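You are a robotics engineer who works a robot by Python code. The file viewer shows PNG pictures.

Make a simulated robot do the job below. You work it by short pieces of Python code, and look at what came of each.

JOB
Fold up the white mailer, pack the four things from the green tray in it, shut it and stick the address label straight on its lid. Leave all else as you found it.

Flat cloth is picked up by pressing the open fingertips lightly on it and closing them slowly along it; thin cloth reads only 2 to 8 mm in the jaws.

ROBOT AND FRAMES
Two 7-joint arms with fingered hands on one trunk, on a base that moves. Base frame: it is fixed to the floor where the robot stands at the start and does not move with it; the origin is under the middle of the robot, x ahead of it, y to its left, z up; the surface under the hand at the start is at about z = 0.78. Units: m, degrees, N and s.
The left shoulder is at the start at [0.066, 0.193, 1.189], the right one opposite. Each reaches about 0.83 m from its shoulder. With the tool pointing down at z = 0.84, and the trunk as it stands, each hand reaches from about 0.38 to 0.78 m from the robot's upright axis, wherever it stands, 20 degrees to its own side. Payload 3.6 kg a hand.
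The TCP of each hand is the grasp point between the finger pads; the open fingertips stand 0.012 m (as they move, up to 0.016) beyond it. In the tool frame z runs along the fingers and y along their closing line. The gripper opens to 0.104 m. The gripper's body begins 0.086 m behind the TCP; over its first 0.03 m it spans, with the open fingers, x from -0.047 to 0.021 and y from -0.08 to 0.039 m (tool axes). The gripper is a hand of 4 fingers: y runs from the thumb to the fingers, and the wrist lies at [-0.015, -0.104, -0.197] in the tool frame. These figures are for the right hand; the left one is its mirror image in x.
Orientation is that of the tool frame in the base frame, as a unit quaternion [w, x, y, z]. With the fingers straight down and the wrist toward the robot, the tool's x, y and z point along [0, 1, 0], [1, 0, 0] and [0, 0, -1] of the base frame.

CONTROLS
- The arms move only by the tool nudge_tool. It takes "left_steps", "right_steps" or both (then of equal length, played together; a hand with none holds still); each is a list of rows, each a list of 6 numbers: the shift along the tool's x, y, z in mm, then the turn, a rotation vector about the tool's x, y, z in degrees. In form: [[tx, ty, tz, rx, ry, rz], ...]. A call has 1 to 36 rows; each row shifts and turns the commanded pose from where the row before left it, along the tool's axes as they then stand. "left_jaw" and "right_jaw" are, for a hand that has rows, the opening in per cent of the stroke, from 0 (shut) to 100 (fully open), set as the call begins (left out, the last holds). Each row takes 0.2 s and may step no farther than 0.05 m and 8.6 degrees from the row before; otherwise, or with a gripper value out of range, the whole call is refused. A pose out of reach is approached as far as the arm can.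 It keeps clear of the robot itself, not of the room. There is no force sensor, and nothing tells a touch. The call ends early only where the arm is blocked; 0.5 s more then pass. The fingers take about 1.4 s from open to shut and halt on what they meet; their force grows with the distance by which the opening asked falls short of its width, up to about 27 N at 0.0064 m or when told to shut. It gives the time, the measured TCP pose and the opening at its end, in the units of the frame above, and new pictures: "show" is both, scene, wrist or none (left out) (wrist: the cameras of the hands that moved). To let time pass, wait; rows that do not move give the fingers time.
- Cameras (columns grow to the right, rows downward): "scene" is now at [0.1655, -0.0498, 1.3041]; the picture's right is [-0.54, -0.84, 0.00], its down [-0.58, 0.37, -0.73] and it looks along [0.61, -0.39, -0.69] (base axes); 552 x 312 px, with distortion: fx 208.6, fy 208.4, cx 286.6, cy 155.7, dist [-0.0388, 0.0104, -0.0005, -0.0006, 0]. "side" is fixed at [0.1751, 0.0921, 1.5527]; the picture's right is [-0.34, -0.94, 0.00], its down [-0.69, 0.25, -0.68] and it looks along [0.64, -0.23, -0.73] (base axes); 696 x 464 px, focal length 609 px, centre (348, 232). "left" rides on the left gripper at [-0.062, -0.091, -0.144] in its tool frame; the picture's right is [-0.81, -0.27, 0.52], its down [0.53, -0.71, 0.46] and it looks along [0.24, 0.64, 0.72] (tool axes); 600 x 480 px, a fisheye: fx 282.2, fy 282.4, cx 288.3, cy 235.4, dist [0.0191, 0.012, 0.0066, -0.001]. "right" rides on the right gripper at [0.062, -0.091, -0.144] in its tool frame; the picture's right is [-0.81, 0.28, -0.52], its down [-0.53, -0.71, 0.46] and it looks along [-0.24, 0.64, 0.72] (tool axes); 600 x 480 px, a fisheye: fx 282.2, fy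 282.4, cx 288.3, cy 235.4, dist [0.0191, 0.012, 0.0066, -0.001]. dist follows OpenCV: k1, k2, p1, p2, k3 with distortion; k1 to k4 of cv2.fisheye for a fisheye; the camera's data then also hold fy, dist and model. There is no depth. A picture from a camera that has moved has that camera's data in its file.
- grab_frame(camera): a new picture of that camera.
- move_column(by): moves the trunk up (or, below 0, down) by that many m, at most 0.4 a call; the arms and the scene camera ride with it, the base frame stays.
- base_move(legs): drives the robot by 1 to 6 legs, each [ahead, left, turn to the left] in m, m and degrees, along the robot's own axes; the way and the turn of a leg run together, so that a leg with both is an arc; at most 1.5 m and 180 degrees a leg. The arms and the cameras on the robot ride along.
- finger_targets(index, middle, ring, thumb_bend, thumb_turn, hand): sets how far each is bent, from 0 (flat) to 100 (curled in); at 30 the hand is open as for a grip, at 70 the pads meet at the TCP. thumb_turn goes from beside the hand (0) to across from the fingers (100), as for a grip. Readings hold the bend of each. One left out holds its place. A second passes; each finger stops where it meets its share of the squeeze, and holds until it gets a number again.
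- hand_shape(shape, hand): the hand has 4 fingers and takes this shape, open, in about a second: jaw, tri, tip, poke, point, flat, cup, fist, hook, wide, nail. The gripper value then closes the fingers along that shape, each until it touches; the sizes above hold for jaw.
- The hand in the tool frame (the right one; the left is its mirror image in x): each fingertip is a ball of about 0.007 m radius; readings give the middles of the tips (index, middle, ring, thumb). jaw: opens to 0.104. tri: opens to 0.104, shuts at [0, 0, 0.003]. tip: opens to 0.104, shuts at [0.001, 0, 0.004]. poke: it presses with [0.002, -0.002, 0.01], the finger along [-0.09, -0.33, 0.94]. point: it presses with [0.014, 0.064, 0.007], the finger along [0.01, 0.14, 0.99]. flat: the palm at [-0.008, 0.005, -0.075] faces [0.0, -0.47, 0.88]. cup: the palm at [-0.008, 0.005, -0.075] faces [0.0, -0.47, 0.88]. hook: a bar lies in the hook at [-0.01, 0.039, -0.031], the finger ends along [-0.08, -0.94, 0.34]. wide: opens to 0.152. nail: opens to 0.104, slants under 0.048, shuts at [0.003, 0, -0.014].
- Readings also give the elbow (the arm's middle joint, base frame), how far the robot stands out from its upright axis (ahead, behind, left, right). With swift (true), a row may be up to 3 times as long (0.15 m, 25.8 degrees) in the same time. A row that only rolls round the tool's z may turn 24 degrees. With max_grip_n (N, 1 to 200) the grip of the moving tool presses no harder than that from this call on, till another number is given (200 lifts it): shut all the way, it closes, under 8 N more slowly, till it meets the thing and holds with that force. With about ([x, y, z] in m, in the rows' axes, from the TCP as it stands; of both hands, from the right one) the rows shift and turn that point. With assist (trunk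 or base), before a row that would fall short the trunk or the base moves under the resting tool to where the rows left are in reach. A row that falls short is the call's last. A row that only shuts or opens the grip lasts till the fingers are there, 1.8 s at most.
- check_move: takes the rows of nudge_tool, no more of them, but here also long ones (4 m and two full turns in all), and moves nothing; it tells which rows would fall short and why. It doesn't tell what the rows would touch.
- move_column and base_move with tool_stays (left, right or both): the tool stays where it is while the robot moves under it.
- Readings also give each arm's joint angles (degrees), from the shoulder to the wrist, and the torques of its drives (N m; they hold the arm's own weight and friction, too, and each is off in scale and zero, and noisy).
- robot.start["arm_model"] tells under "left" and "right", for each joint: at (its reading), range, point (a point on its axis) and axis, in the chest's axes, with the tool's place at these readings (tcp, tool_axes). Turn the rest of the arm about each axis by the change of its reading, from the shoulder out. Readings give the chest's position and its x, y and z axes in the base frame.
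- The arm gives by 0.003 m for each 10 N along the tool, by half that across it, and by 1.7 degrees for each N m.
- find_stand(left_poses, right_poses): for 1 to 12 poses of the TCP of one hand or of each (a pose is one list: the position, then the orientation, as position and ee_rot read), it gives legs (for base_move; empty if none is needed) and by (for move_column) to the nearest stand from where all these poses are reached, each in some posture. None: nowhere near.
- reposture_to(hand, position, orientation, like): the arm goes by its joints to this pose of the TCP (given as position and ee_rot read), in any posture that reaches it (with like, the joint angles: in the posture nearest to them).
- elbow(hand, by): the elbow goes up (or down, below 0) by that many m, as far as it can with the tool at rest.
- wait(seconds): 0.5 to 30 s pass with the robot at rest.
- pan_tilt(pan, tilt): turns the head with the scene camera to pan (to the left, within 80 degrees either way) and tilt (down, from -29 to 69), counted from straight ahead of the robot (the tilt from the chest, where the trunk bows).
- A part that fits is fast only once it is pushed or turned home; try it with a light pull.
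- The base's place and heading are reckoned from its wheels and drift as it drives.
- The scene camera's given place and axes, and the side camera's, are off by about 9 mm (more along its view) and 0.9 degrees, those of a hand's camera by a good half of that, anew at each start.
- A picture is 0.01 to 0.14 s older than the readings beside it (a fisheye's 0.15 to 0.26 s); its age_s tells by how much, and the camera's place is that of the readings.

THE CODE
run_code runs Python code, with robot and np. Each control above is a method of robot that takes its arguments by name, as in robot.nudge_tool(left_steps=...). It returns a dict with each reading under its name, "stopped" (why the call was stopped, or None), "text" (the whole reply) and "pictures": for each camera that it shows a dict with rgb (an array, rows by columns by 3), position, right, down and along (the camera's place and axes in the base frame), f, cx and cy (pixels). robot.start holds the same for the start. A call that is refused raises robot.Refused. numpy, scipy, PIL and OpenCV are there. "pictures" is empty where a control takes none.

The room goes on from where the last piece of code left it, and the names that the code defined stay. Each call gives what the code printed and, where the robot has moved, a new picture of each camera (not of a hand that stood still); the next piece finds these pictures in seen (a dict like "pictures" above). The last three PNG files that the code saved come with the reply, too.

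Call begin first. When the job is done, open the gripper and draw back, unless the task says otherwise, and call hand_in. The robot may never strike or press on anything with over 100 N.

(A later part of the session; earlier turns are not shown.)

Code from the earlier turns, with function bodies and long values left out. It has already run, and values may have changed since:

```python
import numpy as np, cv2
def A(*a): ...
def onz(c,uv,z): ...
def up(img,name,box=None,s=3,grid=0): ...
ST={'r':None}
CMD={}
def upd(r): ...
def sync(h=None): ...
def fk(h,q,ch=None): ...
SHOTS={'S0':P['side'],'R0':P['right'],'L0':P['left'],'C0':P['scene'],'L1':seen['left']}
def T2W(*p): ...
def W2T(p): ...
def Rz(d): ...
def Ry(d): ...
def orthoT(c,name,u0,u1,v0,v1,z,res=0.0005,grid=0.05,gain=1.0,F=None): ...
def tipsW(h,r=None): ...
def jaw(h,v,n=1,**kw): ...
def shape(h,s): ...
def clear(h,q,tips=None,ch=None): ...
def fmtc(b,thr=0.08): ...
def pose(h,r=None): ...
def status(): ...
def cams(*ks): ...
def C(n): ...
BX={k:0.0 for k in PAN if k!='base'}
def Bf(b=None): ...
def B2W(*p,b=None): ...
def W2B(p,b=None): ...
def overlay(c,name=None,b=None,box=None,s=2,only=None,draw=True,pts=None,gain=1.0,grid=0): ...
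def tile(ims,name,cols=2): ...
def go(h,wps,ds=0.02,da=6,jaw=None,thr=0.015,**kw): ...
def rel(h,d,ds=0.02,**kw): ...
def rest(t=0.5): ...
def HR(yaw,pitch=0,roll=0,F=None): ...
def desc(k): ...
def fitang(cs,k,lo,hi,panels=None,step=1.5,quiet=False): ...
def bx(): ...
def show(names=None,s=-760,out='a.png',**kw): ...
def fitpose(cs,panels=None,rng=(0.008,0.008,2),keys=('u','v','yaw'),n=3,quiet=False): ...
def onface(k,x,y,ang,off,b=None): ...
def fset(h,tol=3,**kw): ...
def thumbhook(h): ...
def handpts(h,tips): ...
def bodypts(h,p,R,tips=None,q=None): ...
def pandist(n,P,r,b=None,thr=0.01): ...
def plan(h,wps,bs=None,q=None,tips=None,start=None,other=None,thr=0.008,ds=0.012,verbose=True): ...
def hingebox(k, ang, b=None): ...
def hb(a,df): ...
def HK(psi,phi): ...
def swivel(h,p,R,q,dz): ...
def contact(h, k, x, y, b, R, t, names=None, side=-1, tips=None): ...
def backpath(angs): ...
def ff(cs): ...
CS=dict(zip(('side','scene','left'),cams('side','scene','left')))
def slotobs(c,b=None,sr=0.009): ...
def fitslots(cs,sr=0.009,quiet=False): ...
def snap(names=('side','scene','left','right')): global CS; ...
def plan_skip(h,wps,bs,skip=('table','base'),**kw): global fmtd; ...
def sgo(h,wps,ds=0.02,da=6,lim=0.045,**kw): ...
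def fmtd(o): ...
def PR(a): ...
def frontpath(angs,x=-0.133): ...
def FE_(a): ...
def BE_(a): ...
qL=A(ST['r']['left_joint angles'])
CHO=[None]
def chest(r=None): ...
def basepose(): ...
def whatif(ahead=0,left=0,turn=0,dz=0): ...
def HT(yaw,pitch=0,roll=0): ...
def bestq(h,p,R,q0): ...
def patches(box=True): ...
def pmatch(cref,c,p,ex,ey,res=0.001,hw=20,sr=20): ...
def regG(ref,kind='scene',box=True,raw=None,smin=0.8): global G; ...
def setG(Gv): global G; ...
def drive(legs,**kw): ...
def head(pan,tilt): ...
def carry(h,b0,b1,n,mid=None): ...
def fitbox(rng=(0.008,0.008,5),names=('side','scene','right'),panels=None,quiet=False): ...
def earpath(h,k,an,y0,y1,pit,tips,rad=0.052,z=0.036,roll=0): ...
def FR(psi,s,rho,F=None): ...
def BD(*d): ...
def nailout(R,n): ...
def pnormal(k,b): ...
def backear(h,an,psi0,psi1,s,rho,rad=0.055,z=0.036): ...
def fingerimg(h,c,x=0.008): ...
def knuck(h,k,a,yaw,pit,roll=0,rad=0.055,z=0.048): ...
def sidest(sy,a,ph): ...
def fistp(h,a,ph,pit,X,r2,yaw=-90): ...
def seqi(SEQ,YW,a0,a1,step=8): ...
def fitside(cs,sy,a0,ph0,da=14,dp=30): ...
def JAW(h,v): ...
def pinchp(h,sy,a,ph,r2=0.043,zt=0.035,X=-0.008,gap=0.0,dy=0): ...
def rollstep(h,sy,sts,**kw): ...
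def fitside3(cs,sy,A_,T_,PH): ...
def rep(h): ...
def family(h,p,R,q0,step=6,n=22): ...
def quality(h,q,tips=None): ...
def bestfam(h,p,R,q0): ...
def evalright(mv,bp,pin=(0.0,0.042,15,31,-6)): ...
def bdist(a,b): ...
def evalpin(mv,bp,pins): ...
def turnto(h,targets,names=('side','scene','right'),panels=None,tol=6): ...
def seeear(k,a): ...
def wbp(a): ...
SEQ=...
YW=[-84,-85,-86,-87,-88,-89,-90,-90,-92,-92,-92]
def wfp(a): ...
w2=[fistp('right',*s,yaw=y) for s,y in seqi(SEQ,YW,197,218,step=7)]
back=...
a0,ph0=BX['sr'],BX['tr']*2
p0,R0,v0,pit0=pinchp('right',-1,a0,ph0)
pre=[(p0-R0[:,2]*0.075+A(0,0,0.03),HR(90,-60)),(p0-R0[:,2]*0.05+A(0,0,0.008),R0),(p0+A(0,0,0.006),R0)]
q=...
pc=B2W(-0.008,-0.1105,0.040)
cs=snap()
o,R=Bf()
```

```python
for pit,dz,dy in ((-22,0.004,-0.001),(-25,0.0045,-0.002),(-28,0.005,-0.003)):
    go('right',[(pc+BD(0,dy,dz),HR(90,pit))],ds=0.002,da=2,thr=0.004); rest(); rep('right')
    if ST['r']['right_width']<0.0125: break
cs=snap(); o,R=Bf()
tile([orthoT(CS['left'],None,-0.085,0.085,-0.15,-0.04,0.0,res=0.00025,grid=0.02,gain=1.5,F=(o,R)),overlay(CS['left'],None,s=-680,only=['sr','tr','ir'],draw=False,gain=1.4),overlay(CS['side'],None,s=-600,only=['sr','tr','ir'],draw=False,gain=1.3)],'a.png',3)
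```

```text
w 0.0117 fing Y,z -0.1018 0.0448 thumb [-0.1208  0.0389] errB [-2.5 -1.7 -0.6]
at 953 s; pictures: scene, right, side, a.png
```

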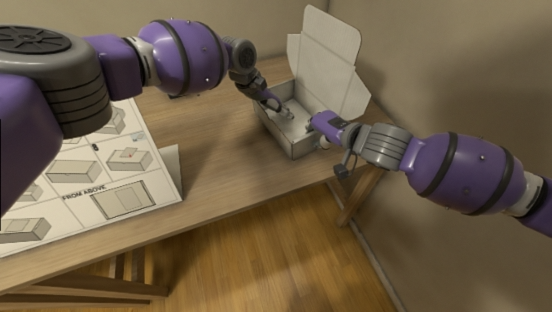

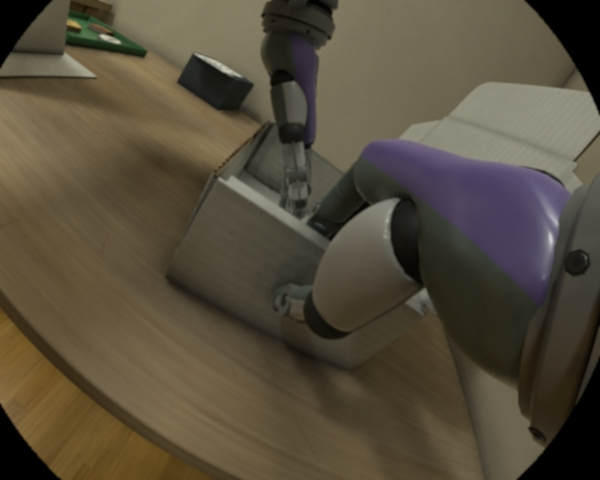

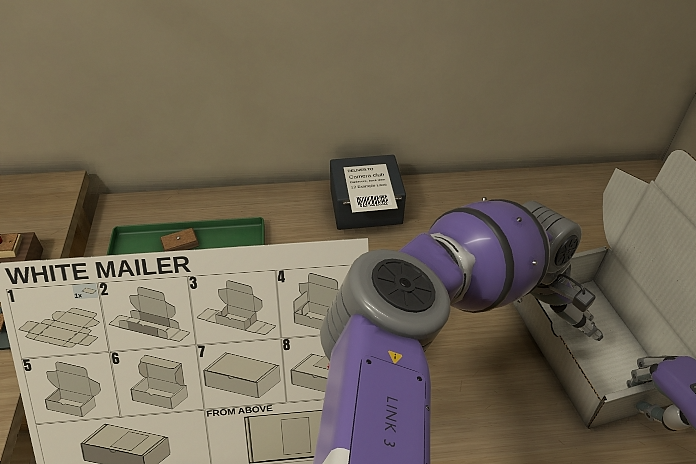

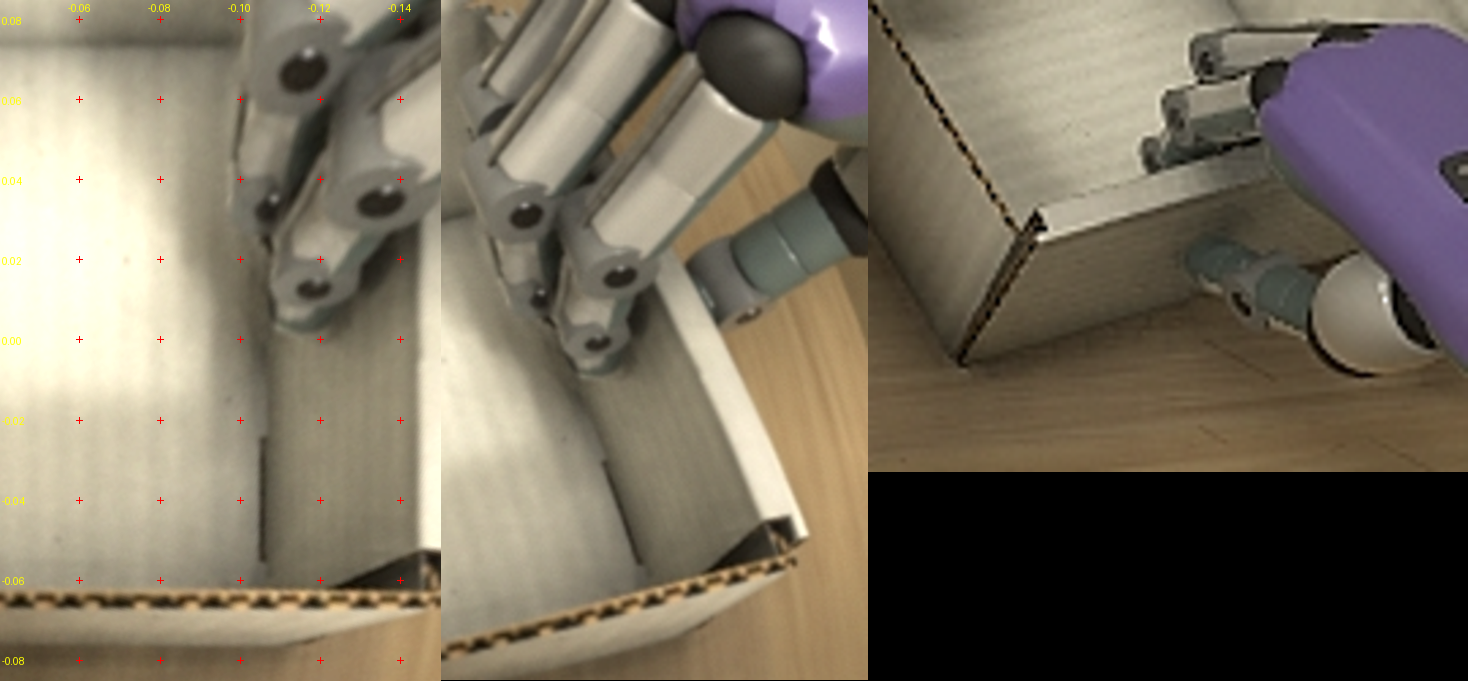

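```python
pc=pose('right')[0]
for pit,dz in ((-15,-0.001),(-9,-0.002),(-4,-0.003)):
    go('right',[(pc+A(0,0,dz),HR(90,pit))],ds=0.002,da=2,thr=0.004); rest(); rep('right')
go('right',[(pc+A(0,0,-0.001),HR(90,-5))],ds=0.002,da=2,thr=0.004)
jaw('right',16,n=2); rest(); jaw('right',36,n=2); rest(); rep('right')
p,R=CMD['right']
sgo('right',[(p+A(0,0,0.06),None),(p+BD(0,-0.06,0.06),HR(88,-20)),(p+BD(-0.01,-0.11,0.04),HR(84,-32))]); rest()
BX.update(efr=90,ebr=90)
cs=snap(); fitpose(cs,panels=['base','sr','tr','sl','tl','f','b'],rng=(0.003,0.003,1)); fitang(cs,'f',80,100,panels=['f']); fitang(cs,'b',80,100,panels=['lid','flap','wl','wr']); status()
show(s=-650,draw=False,out='b.png'); show(s=-650)
```

```text
w 0.011 fing Y,z -0.1014 0.0432 thumb [-0.1206  0.0389] errB [-2.   0.7  0. ]
w 0.0081 fing Y,z -0.1024 0.0412 thumb [-0.1211  0.0393] errB [-2.   0.6  0.9]
w 0.0084 fing Y,z -0.102 0.0403 thumb [-0.1212  0.0399] errB [-2.3  0.7  1.7]
w 0.0359 fing Y,z -0.0864 0.0405 thumb [-0.1381  0.0375] errB [-2.1  0.9  0.4]
elbow down [ 0.1281 -0.4888  1.0052]
elbow down [ 0.0944 -0.4698  0.959 ]
pose {'u': 0.5975, 'v': -0.2915, 'yaw': -80.3744}
f 86.0 peaks [(86, 338)] median 222
b 87.0 peaks [(86, 501)] median 197
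left T [ 0.5862 -0.2009  0.8089] q [ 113   15 -109   55  105  -56   -5] el [0.452 0.057 1.12 ] err [ 0.4 -3.1  5.4] [-2.2 -1.3  0.4] w 0.0962 card:0.043(fore) table:0.076(palm)
right T [ 0.3777 -0.3119  0.8656] q [ 19  48 -21 138   6 -39  36] el [-0.08  -0.451  0.942] err [0.3 1.6 0.2] [ 0.3  0.1 -0.1] w 0.036
at 969 s; pictures: scene, right, side, b.png, a.png
```

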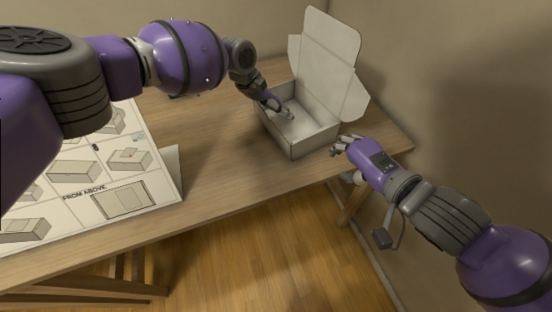

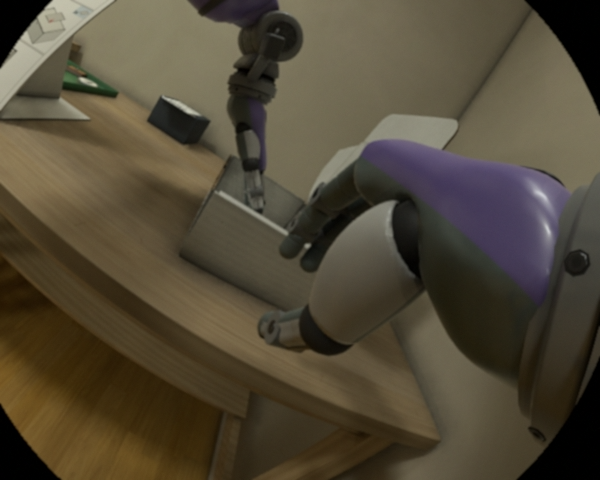

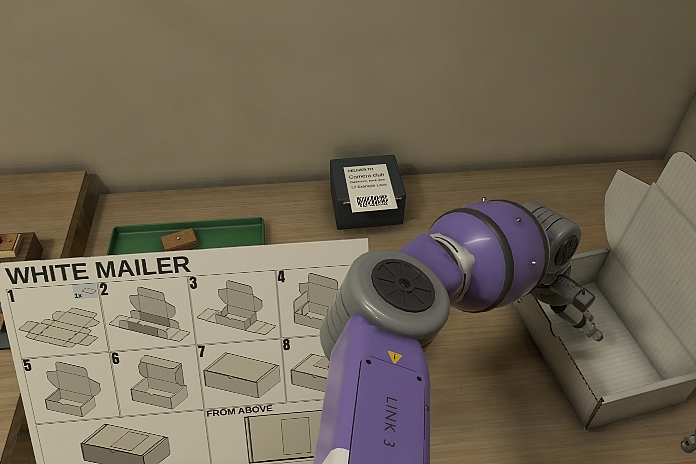

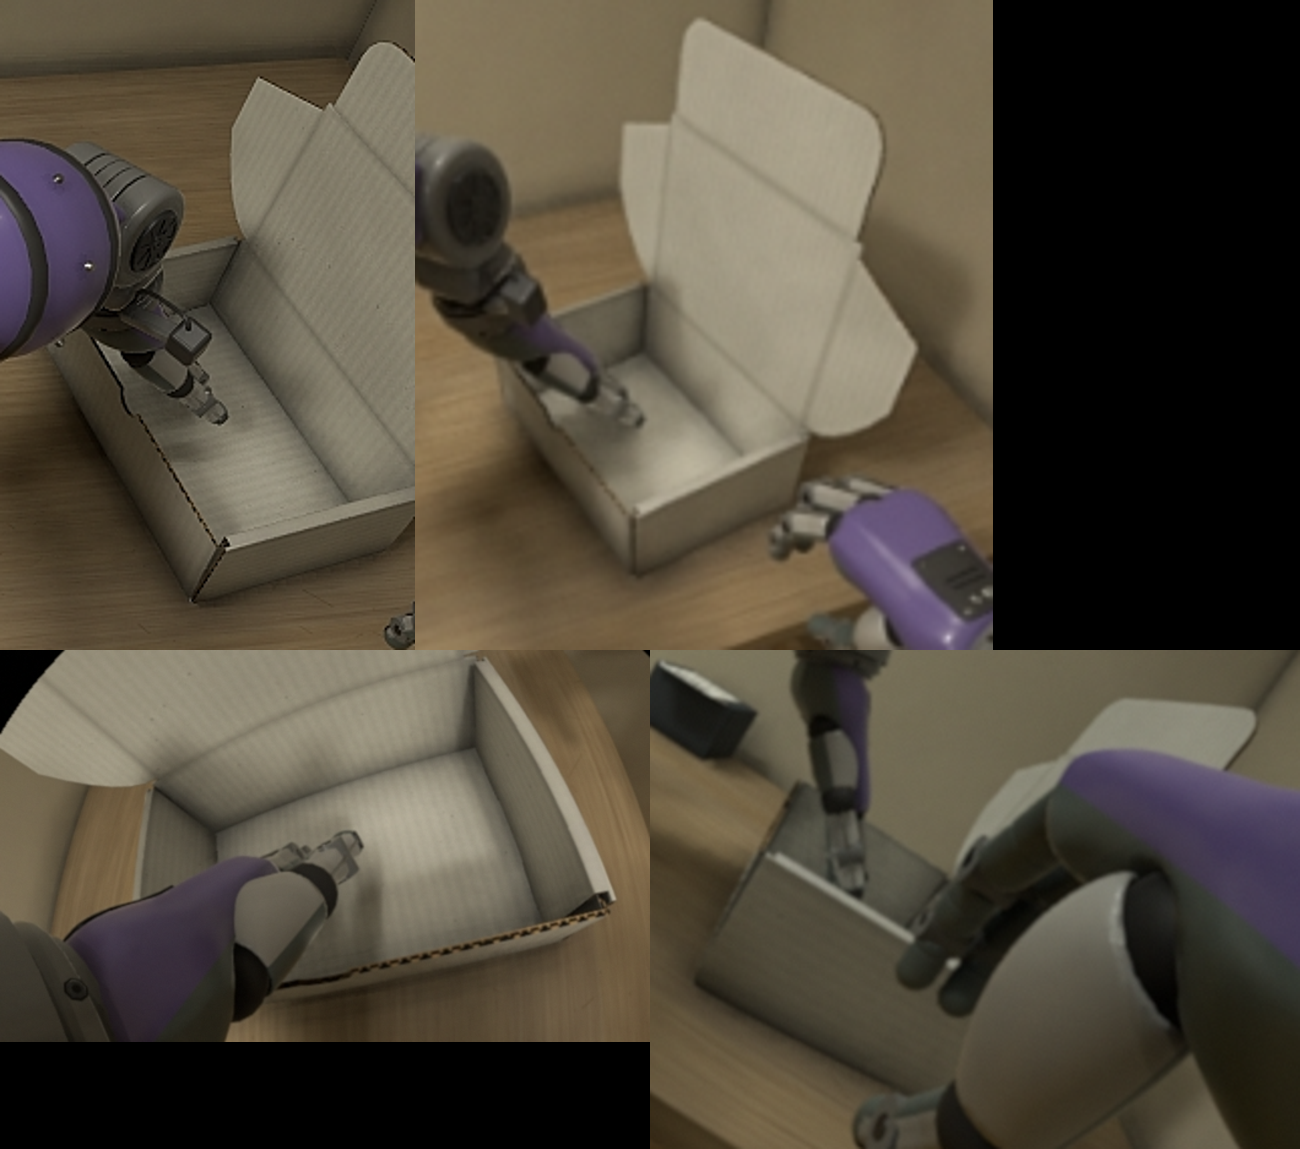

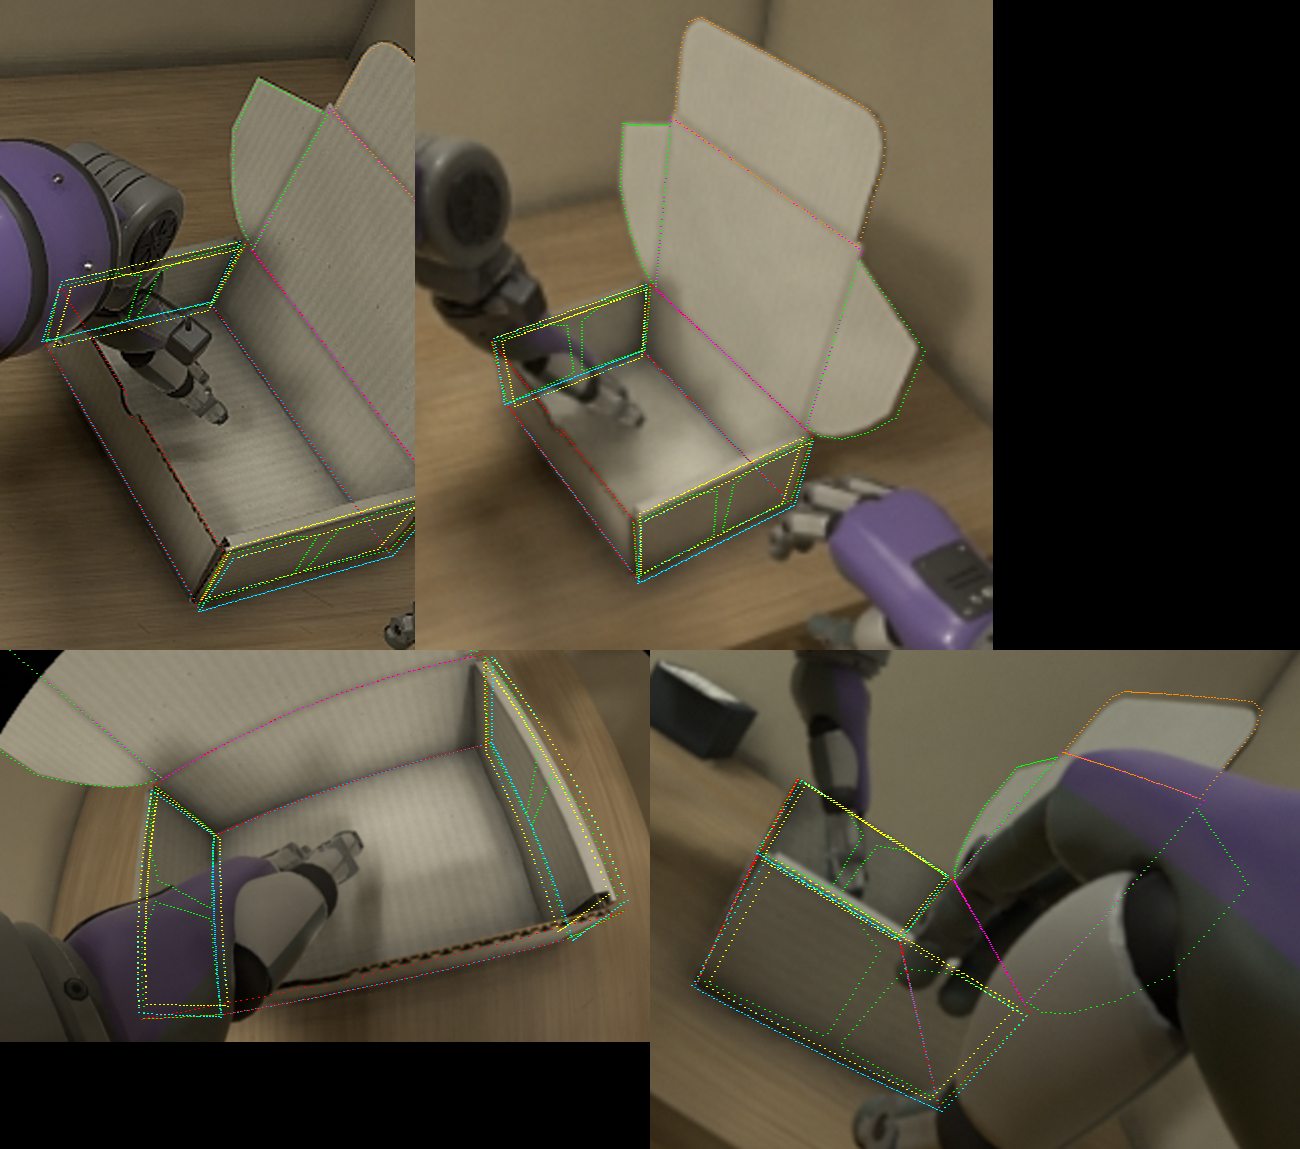

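```python
rel('left',(0,0,0.014),ds=0.005)
p,R=CMD['left']
go('left',[(p+A(0,0,0.10),None)]); rest()
cs=snap(); fitpose(cs,panels=['base','sr','tr','sl','tl','f','b','lid','flap','wl','wr'],rng=(0.003,0.003,1)); BNOW=dict(BX); status()
print(list(SHOTS.keys()))
c=C('L2'); print(W2T(c['position']))
tile([up(c['rgb'],None,None,1.5),orthoT(c,None,0.6,1.0,0.0,0.55,0.785,res=0.0006,gain=1.3)],'a.png')
```

```text
pose {'u': 0.6017, 'v': -0.2886, 'yaw': -80.0344}
left T [ 0.5858 -0.1967  0.9181] q [ 125   17 -107   60  110  -67   -2] el [0.454 0.069 1.182] err [-0.1  1.1  0.6] [ 0.3  0.1 -0. ] w 0.0962 card:0.077(fore)
right T [ 0.3774 -0.3119  0.8646] q [ 20  48 -21 138   6 -39  36] el [-0.081 -0.455  0.94 ] err [ 0.   1.6 -0.8] [ 0.3  0.1 -0.1] w 0.036 
['S0', 'R0', 'L0', 'C0', 'L1', 'L2', 'S1', 'R1', 'S2', 'R2', 'R3', 'R4', 'R5', 'R6', 'R7', 'L3', 'C1', 'L4', 'L5', 'L6', 'L7']
[0.5036 0.1888 1.3152]
at 972 s; pictures: scene, left, side, a.png
```

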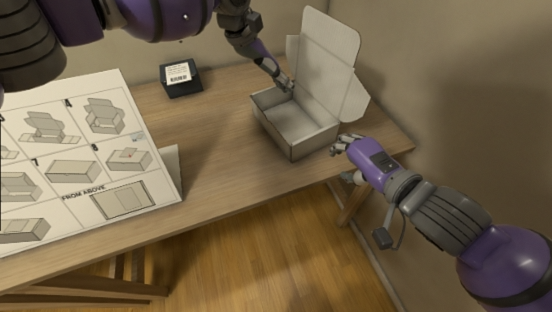

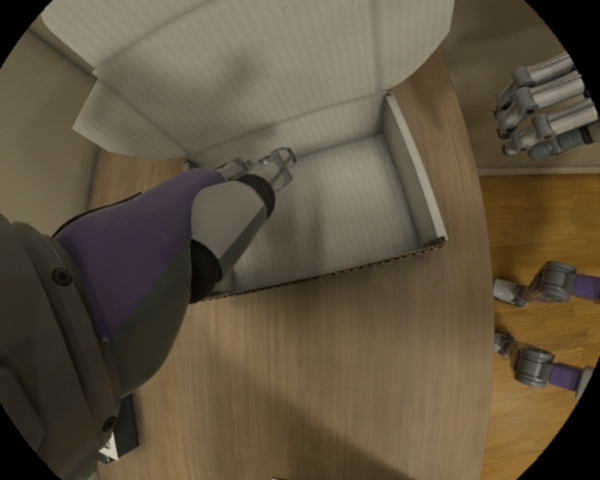

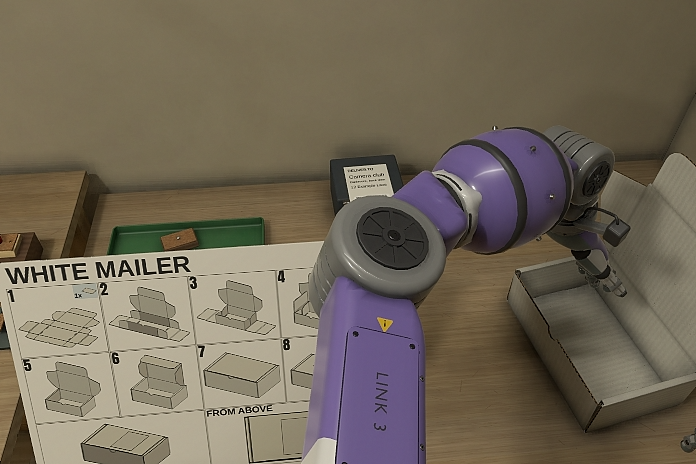

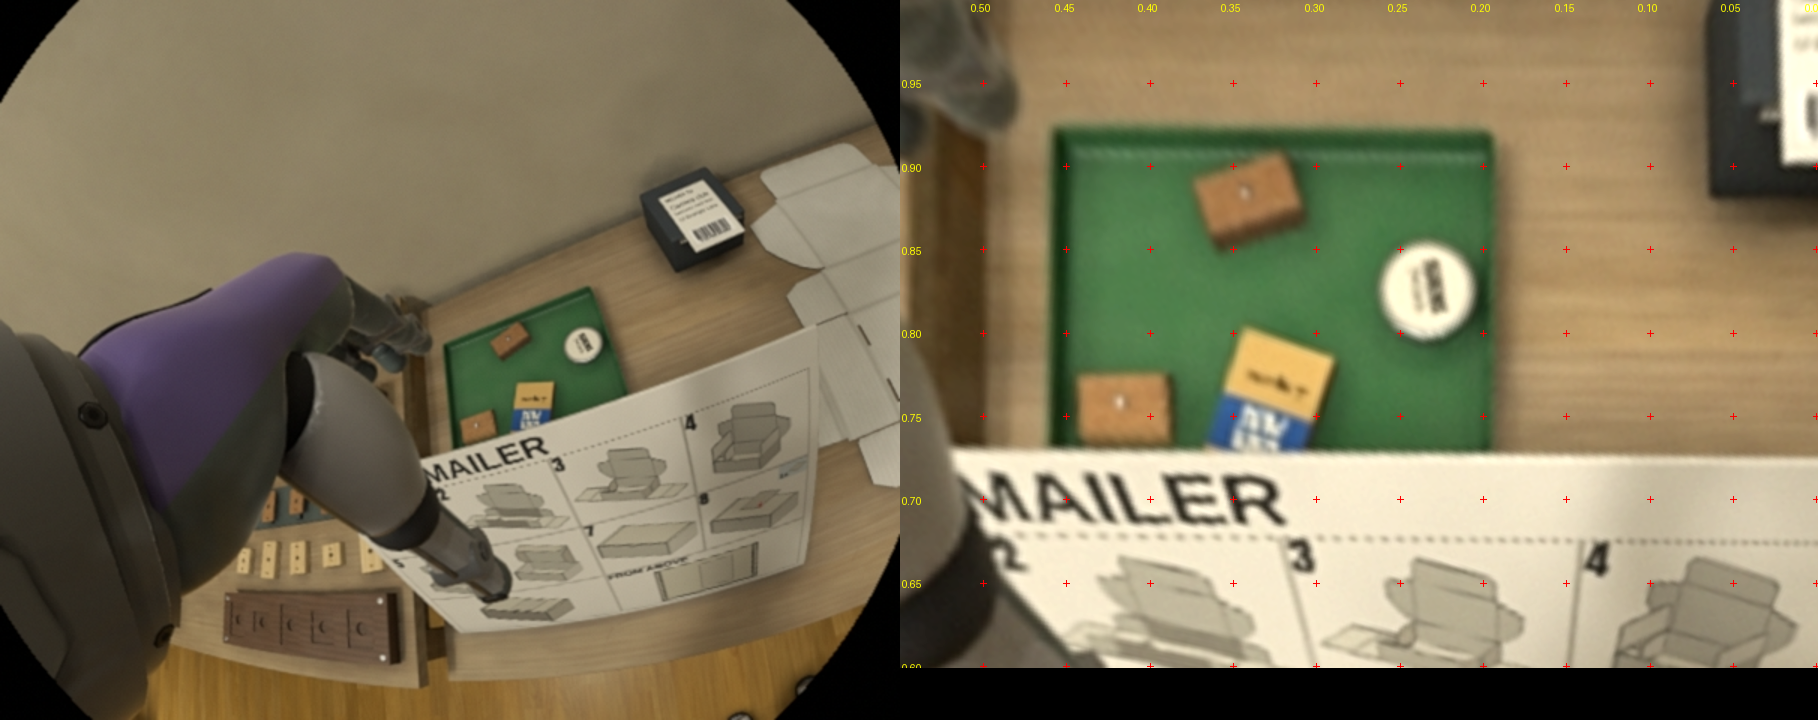

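```python
print(ST['r']['stands out'], robot.start['stands out'], robot.start['chest position'], robot.start['chest axes'])
wl=[(T2W(0.50,-0.15,0.93),HT(-58,-10)),(T2W(0.42,-0.08,0.89),HT(-48,-45))]
plan('left',wl,thr=0.02); go('left',wl)
head(0,69); c1=cams('scene')[0]; head(60,69); c2=cams('scene')[0]; head(-60,69); c3=cams('scene')[0]; head(75,35); c4=cams('scene')[0]; head(20,55)
tile([up(c['rgb'],None,None,1.5) for c in (c1,c2,c3,c4)],'a.png'); print(ST['r']['stands out'])
```

```text
[0.701, 0.26, 0.332, 0.495] [0.657, 0.26, 0.292, 0.47] [0.0482, -0.0001, 1.1977] [[0.8957, 0.0, -0.4446], [0.0, 1.0, 0.0], [0.4446, 0.0, 0.8957]]
0 q [ 130   51 -114  124   47  -40   59]    | 
1 q [  79   71 -106  141  -59  -54  110] IK9   | 
warning: ik error left 8.5
[0.489, 0.26, 0.54, 0.495]
at 985 s; pictures: scene, left, side, a.png
```

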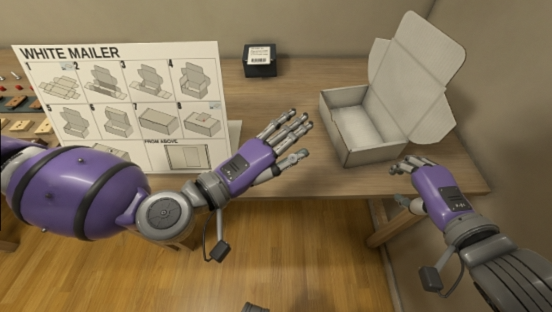

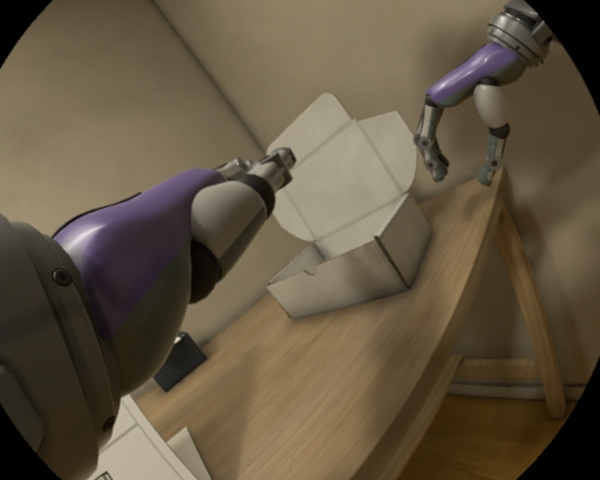

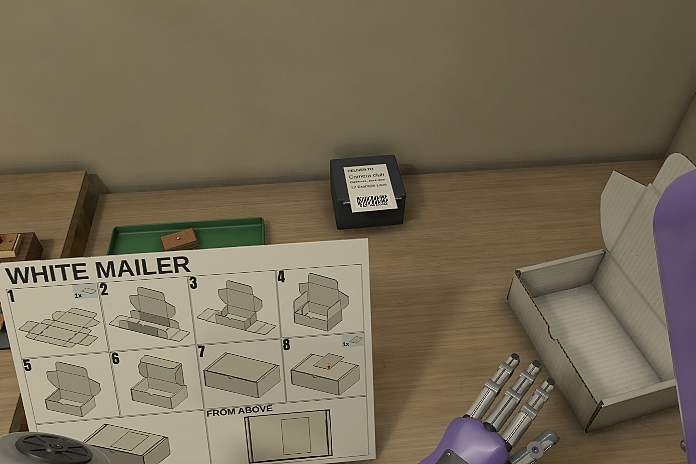

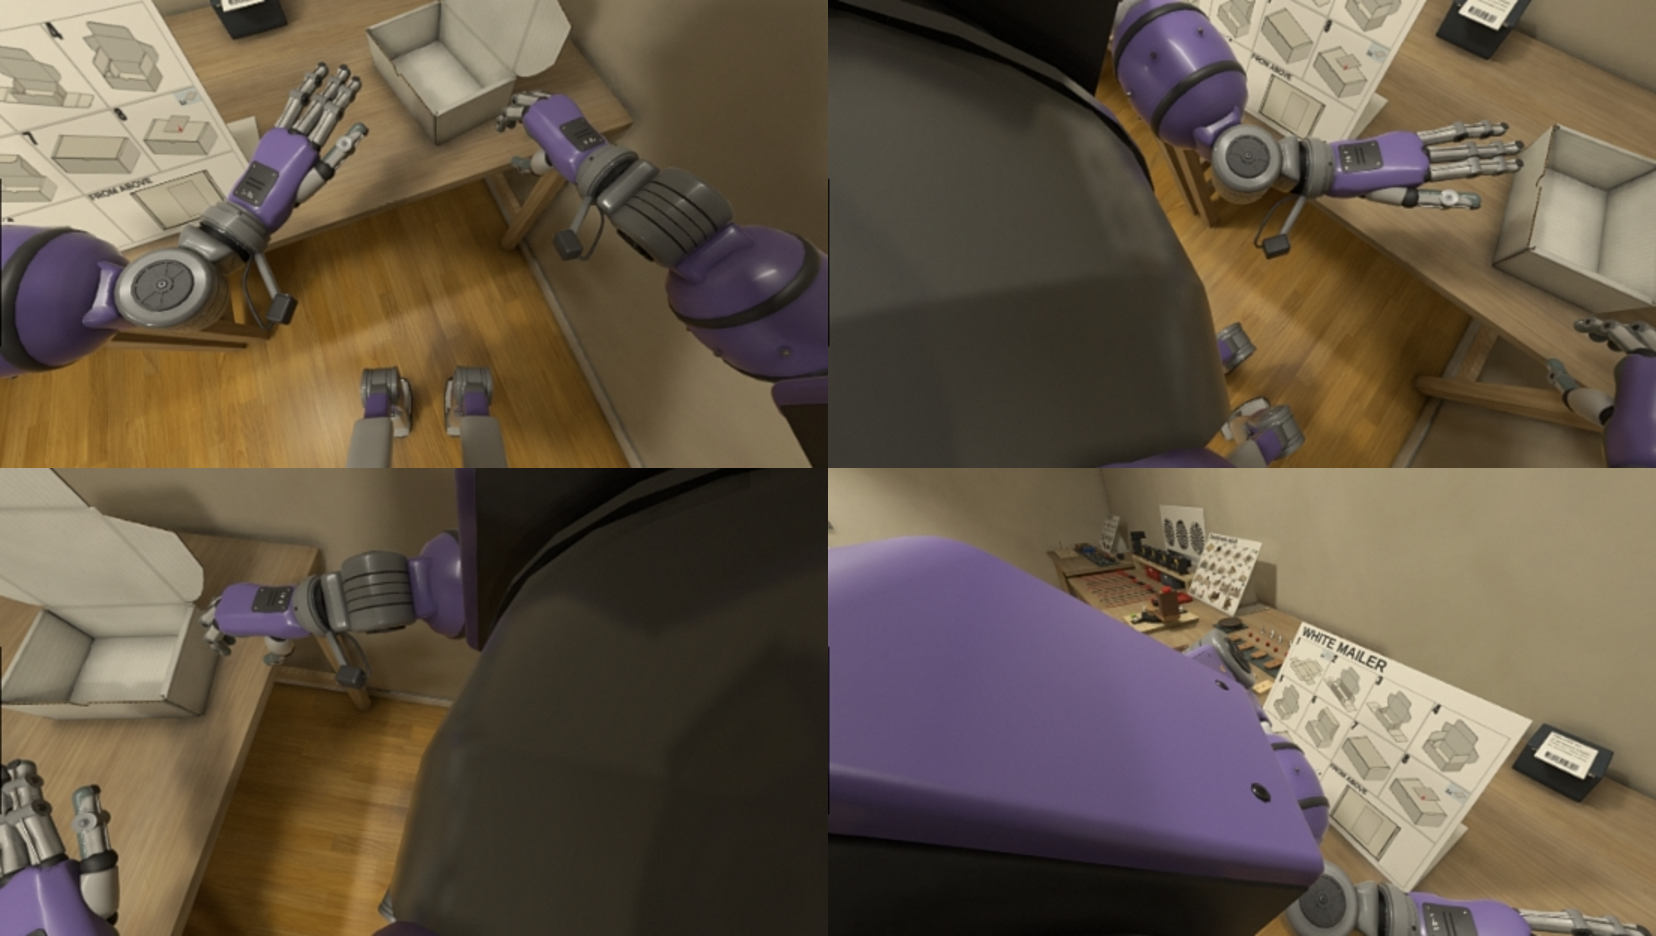

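```python
sync('left'); status()
for uv,z in (((380,385),0.42),((470,385),0.42),((405,420),0.03)):
    p=onz(c1,A(uv)/1.5,z)[0]; o,hd=basepose(); print('leg pt in robot frame',(p-o)@Rz(hd))
def stand(u,v,hT,dz=0):
    CHO[0]=None; cp,cR=chest(); o,hd=basepose(); lp=(cp-o)@Rz(hd); lR=Rz(hd).T@cR
    R=Rz(hT-14); CHO[0]=(T2W(u,v,0)+R@(lp+A(-0.17*dz,0,dz)),R@Ry(-81*dz)@lR)
ITEMS={'A':(0.875,0.34,[17,-73]),'B':(0.755,0.413,[0,-90]),'Y':(0.755,0.325,[-108,72]),'T':(0.825,0.232,[20,-20,-60])}
def bestany(h,p,R,seeds):
    best=(-9,None)
    for q0 in seeds:
        F=family(h,p,R,q0,step=9,n=16)
        for q in F:
            s=quality(h,q)[0]
            if s>best[0]: best=(s,q)
        if F: break
    return best
SEEDS=[A(100,60,-90,60,80,-70,-20),A(80,60,-60,70,40,-70,30)]
import time; t0=time.time()
for st in ((0.15,0.12,-35,0.05),(0.15,0.18,-35,0.05),(0.15,0.18,-35,0.13),(0.15,0.22,-55,0.10),(0.17,0.16,-20,0.10)):
    stand(*st); print('==',st,W2T(fk('left',qL)[2][1]).round(3))
    for n,(u,v,hs) in ITEMS.items():
        out=[]
        for hd_ in hs:
            for pit in (0,8):
                s,q=bestany('left',T2W(u,v,0.797),HT(hd_,pit),SEEDS); out.append('%d/%d:%s'%(hd_,pit,'--' if q is None else '%.3f'%s))
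        print(n,out)
    s,q=bestany('left',B2W(-0.01,0.0,0.014),HR(0,0),SEEDS); print('box',round(s,3),time.time()-t0)
whatif()
```

```text
left T [ 0.4184 -0.082   0.8894] q [  81   70 -108  142  -56  -56  107] el [0.334 0.348 1.071] err [0. 0. 0.] [0. 0. 0.] w 0.0962 
right T [ 0.3773 -0.3119  0.8645] q [ 19  48 -21 138   6 -39  36] el [-0.081 -0.455  0.94 ] err [-0.1  1.6 -0.9] [ 0.3  0.1 -0.1] w 0.036 
leg pt in robot frame [0.0966 0.1082 0.42  ]
leg pt in robot frame [ 0.0941 -0.1048  0.42  ]
leg pt in robot frame [-0.044   0.0745  0.03  ]
== (0.15, 0.12, -35, 0.05) [0.311 0.239 1.209]
A ['17/0:0.019', '17/8:0.034', '-73/0:--', '-73/8:--']
B ['0/0:-0.046', '0/8:-0.023', '-90/0:-0.015', '-90/8:-0.001']
Y ['-108/0:0.018', '-108/8:0.024', '72/0:-0.002', '72/8:0.000']
T ['20/0:0.009', '20/8:0.024', '-20/0:0.002', '-20/8:0.021', '-60/0:0.021', '-60/8:0.038']
box 0.038 3.521120309829712
== (0.15, 0.18, -35, 0.05) [0.311 0.299 1.209]
A ['17/0:0.026', '17/8:0.042', '-73/0:--', '-73/8:-0.021']
B ['0/0:-0.043', '0/8:-0.021', '-90/0:0.001', '-90/8:0.007']
Y ['-108/0:0.026', '-108/8:0.031', '72/0:0.008', '72/8:0.011']
T ['20/0:0.018', '20/8:0.029', '-20/0:0.013', '-20/8:0.030', '-60/0:0.033', '-60/8:0.046']
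box 0.036 6.96756911277771
== (0.15, 0.18, -35, 0.13) [0.301 0.306 1.291]
A ['17/0:0.033', '17/8:0.044', '-73/0:--', '-73/8:--']
B ['0/0:-0.045', '0/8:-0.020', '-90/0:-0.008', '-90/8:0.008']
Y ['-108/0:0.020', '-108/8:0.031', '72/0:0.016', '72/8:0.020']
T ['20/0:0.022', '20/8:0.035', '-20/0:0.022', '-20/8:0.037', '-60/0:0.023', '-60/8:0.040']
box -9 9.846150398254395
== (0.15, 0.22, -55, 0.1) [0.337 0.283 1.26 ]
A ['17/0:0.047', '17/8:0.060', '-73/0:--', '-73/8:0.012']
B ['0/0:-0.022', '0/8:0.002', '-90/0:--', '-90/8:--']
Y ['-108/0:0.034', '-108/8:0.044', '72/0:0.024', '72/8:0.028']
T ['20/0:0.033', '20/8:0.049', '-20/0:0.033', '-20/8:0.049', '-60/0:0.040', '-60/8:0.060']
box 0.051 12.536718368530273
== (0.17, 0.16, -20, 0.1) [0.287 0.319 1.26 ]
A ['17/0:0.024', '17/8:0.038', '-73/0:--', '-73/8:--']
B ['0/0:-0.053', '0/8:-0.030', '-90/0:-0.010', '-90/8:0.004']
Y ['-108/0:0.016', '-108/8:0.026', '72/0:0.010', '72/8:0.014']
T ['20/0:0.012', '20/8:0.025', '-20/0:0.015', '-20/8:0.026', '-60/0:0.022', '-60/8:0.037']
box -9 16.342483520507812
at 985 s; pictures: none, as the robot has not moved
```

```python
ITEMS={'A':(0.875,0.34,[(17,4,0)]),'B':(0.755,0.413,[(-90,0,0),(-90,0,-10),(-90,6,-10),(0,10,0),(90,0,0)]),'Y':(0.755,0.325,[(-108,0,0),(-108,4,-8)]),'T':(0.825,0.232,[(-50,4,0),(10,4,0)])}
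for st in ((0.20,0.22,-35,0.10),(0.20,0.28,-35,0.10),(0.20,0.26,-48,0.10),(0.22,0.24,-35,0.05),(0.22,0.30,-45,0.13)):
    stand(*st); print('==',st,W2T(fk('left',qL)[2][1]).round(3))
    for n,(u,v,hs) in ITEMS.items():
        out=[]
        for o_ in hs:
            s,q=bestany('left',T2W(u,v,0.797),HT(*o_),SEEDS); out.append('%s:%s'%(o_,'--' if q is None else '%.3f'%s))
        print(n,out)
    s,q=bestany('left',B2W(-0.01,0.0,0.014),HR(0,0),SEEDS); print('box',round(s,3))
whatif()
print(W2T(HT(-90,0,-10)[:,2]))
```

```text
== (0.2, 0.22, -35, 0.1) [0.355 0.343 1.26 ]
A ['(17, 4, 0):0.060']
B ['(-90, 0, 0):0.031', '(-90, 0, -10):0.042', '(-90, 6, -10):0.046', '(0, 10, 0):-0.009', '(90, 0, 0):0.031']
Y ['(-108, 0, 0):0.047', '(-108, 4, -8):0.060']
T ['(-50, 4, 0):0.059', '(10, 4, 0):0.047']
box -9
== (0.2, 0.28, -35, 0.1) [0.355 0.403 1.26 ]
A ['(17, 4, 0):0.060']
B ['(-90, 0, 0):0.050', '(-90, 0, -10):0.058', '(-90, 6, -10):0.060', '(0, 10, 0):0.000', '(90, 0, 0):0.028']
Y ['(-108, 0, 0):0.056', '(-108, 4, -8):0.060']
T ['(-50, 4, 0):0.060', '(10, 4, 0):0.050']
box -9
== (0.2, 0.26, -48, 0.1) [0.378 0.345 1.26 ]
A ['(17, 4, 0):0.060']
B ['(-90, 0, 0):--', '(-90, 0, -10):0.050', '(-90, 6, -10):0.055', '(0, 10, 0):0.019', '(90, 0, 0):0.029']
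Y ['(-108, 0, 0):0.058', '(-108, 4, -8):0.060']
T ['(-50, 4, 0):0.060', '(10, 4, 0):0.057']
box -9
== (0.22, 0.24, -35, 0.05) [0.381 0.359 1.209]
A ['(17, 4, 0):0.060']
B ['(-90, 0, 0):0.047', '(-90, 0, -10):0.058', '(-90, 6, -10):0.057', '(0, 10, 0):0.007', '(90, 0, 0):0.029']
Y ['(-108, 0, 0):0.057', '(-108, 4, -8):0.060']
T ['(-50, 4, 0):0.060', '(10, 4, 0):0.054']
box -9
== (0.22, 0.3, -45, 0.13) [0.39  0.398 1.291]
A ['(17, 4, 0):0.060']
B ['(-90, 0, 0):0.060', '(-90, 0, -10):0.060', '(-90, 6, -10):0.060', '(0, 10, 0):0.015', '(90, 0, 0):0.027']
Y ['(-108, 0, 0):0.060', '(-108, 4, -8):0.060']
T ['(-50, 4, 0):0.060', '(10, 4, 0):0.060']
box -9
[-0.1736 -0.     -0.9848]
at 985 s; pictures: none, as the robot has not moved
```

```python
src='''
def RF(x,y,z): o,hd=basepose(); return o+Rz(hd)@A(x,y,z)
def RH(yaw,pitch=0,roll=0): return HR(yaw,pitch,roll,F=Rz(basepose()[1]))
def legto(u,v,hT=None):
    o,hd=basepose(); d=(T2W(u,v,0)-o)@Rz(hd); return [float(d[0]),float(d[1]),0.0 if hT is None else float(hT-14-hd)]
def ride(u,v,hT,qs=None,n=5):
    CHO[0]=None; o,hd=basepose(); t=W2T(o); h0=hd+14; worst={}
    for f in np.linspace(0,1,n+1)[1:]:
        stand(t[0]+(u-t[0])*f,t[1]+(v-t[1])*f,h0+(hT-h0)*f)
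        for h in ('left','right'):
            q=(qs or {}).get(h,ST['r'][h+'_joint angles']); pp,RR,_,_=fk(h,q)
            for k,x in clear(h,q,ST['r'][h+'_fingertips']).items(): worst[h[0]+':'+k]=min(worst.get(h[0]+':'+k,9),x[0])
            for k,x in pandist(*bodypts(h,pp,RR,None,q),thr=0.06).items(): worst[h[0]+':box']=min(worst.get(h[0]+':box',9),x)
    CHO[0]=None; print('ride',{k:round(x,3) for k,x in worst.items() if x<0.12}); return min(worst.values())
'''
open('lib20.py','w').write(src); exec(src)
rel('right',T2W(-0.04,0,0))
upd(robot.move_column(by=0.10)); rest(); sync(); status(); print(ST['r']['stands out'],ST['r']['chest position'],ST['r']['chest axes'],ST['r']['trunk travel left (down, up)'])
wr=[(RF(0.33,-0.22,0.85),RH(10,-30)),(RF(0.22,-0.29,0.72),RH(0,0))]
qr_=plan('right',wr,thr=0.03)
wl=[(T2W(0.52,-0.12,1.05),HT(-48,-25)),(T2W(0.60,-0.10,1.12),HT(-40,-8))]
ql_=plan('left',wl,thr=0.03); print(W2T(fk('left',ql_)[2][3]))
ride(0.12,0.0,-38,{'left':ql_,'right':qr_}); ride(0.21,0.05,-38,{'left':ql_,'right':qr_})
```

```text
warning: ik error right 6.7
left T [ 0.4197 -0.0811  0.9909] q [ 24  63 -52 136 -46 -36  91] el [0.241 0.365 1.112] err [0. 0. 0.] [0. 0. 0.] w 0.0962 
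right T [ 0.3387 -0.3122  0.9653] q [  1  44 -14 136  13 -36  26] el [-0.13  -0.419  1.043] err [0. 0. 0.] [0. 0. 0.] w 0.036 
[0.47, 0.26, 0.532, 0.482] [0.0178, -0.0487, 1.2755] [[0.7939, -0.5366, -0.286], [0.56, 0.8285, 0.0], [0.237, -0.1602, 0.9582]] [-0.492, 0.044]
0 q [-25  27  -1 125  -5 -15  26]    | 
1 q [-29  32  -2 114   4 -31  29]    | 
0 q [ 71  58 -66 125  27 -47  52]    | 
1 q [ 93  48 -66 103  60 -67  34]    | 
[0.3968 0.2524 1.2289]
ride {'l:card': np.float64(0.106)}
ride {'l:card': np.float64(0.105)}
at 988 s; pictures: scene, right, left, side
```

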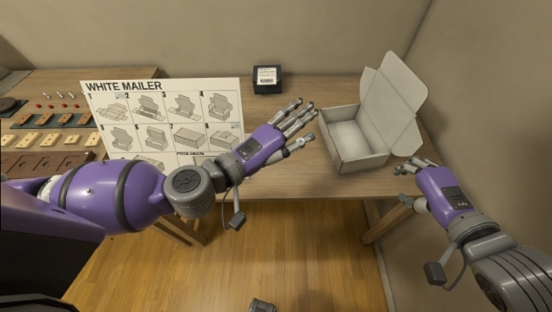

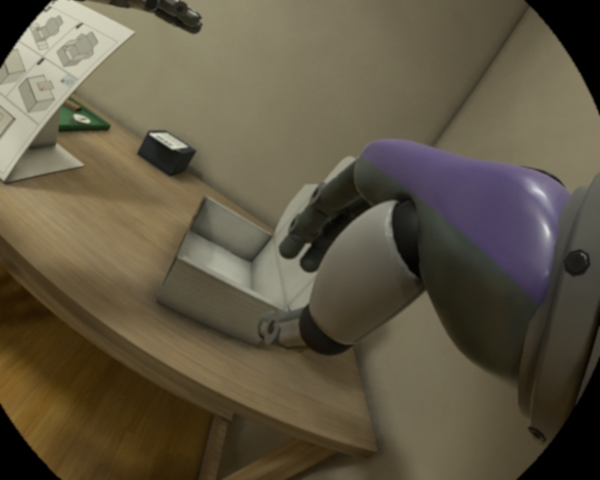

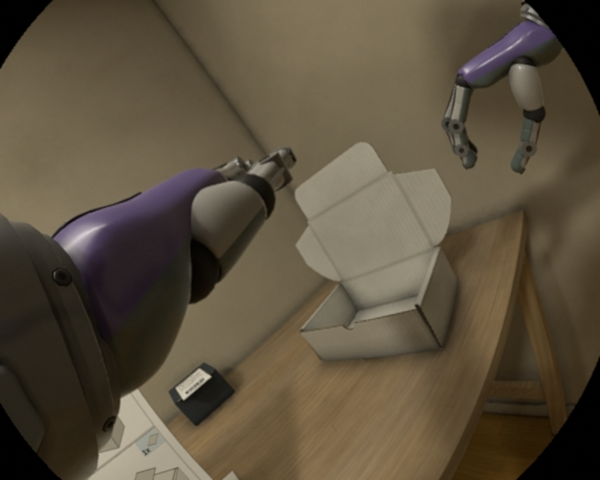

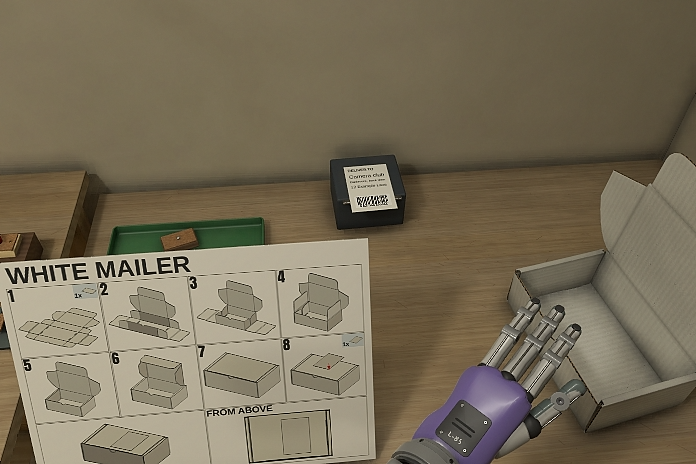

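```python
shape('left','jaw'); jaw('left',70)
go('right',wr); go('left',wl); rest(); status()
REF=cams('scene')[0]
if ride(0.12,0.03,-38)>0.05:
    drive([legto(0.12,0.03,-38)])
    head(35,50)
    Gn=regG(REF)
    if Gn is not None: setG(Gn)
    head(10,69); c1=cams('scene')[0]; head(30,52)
    o,hd=basepose(); print(W2T(o),hd+14,ST['r']['stands out']); status()
    up(c1['rgb'],'a.png',None,2.5,grid=50)
```

```text
left T [ 0.5987 -0.0993  1.1202] q [ 93  48 -65 103  60 -67  34] el [0.397 0.253 1.226] err [-1.3  0.7  0.2] [ 0.   0.2 -0.2] w 0.0735 
right T [ 0.112  -0.3852  0.7201] q [-28  32  -2 114   5 -31  28] el [-0.237 -0.325  1.062] err [-0.8 -1.2  0.1] [-0.1 -0.1  0.1] w 0.036 
ride {'l:card': np.float64(0.103)}
base [0.1243, -0.0204, -51.3]
regG n 38 G [0.0009 0.0036 0.4803] med px 0.28
[0.1256 0.0055 0.    ] -37.780300522415295 [0.643, 0.26, 0.483, 0.427]
left T [ 0.6718 -0.2253  1.118 ] q [ 93  48 -65 103  60 -67  34] el [0.581 0.17  1.227] err [-0.1 -0.   0.1] [-0. -0. -0.] w 0.0735 
right T [ 0.1227 -0.3552  0.7218] q [-28  32  -2 114   5 -31  28] el [-0.196 -0.194  1.065] err [-0.1 -0.   0. ] [-0.  0. -0.] w 0.036
at 1004 s; pictures: scene, right, left, side, a.png
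```

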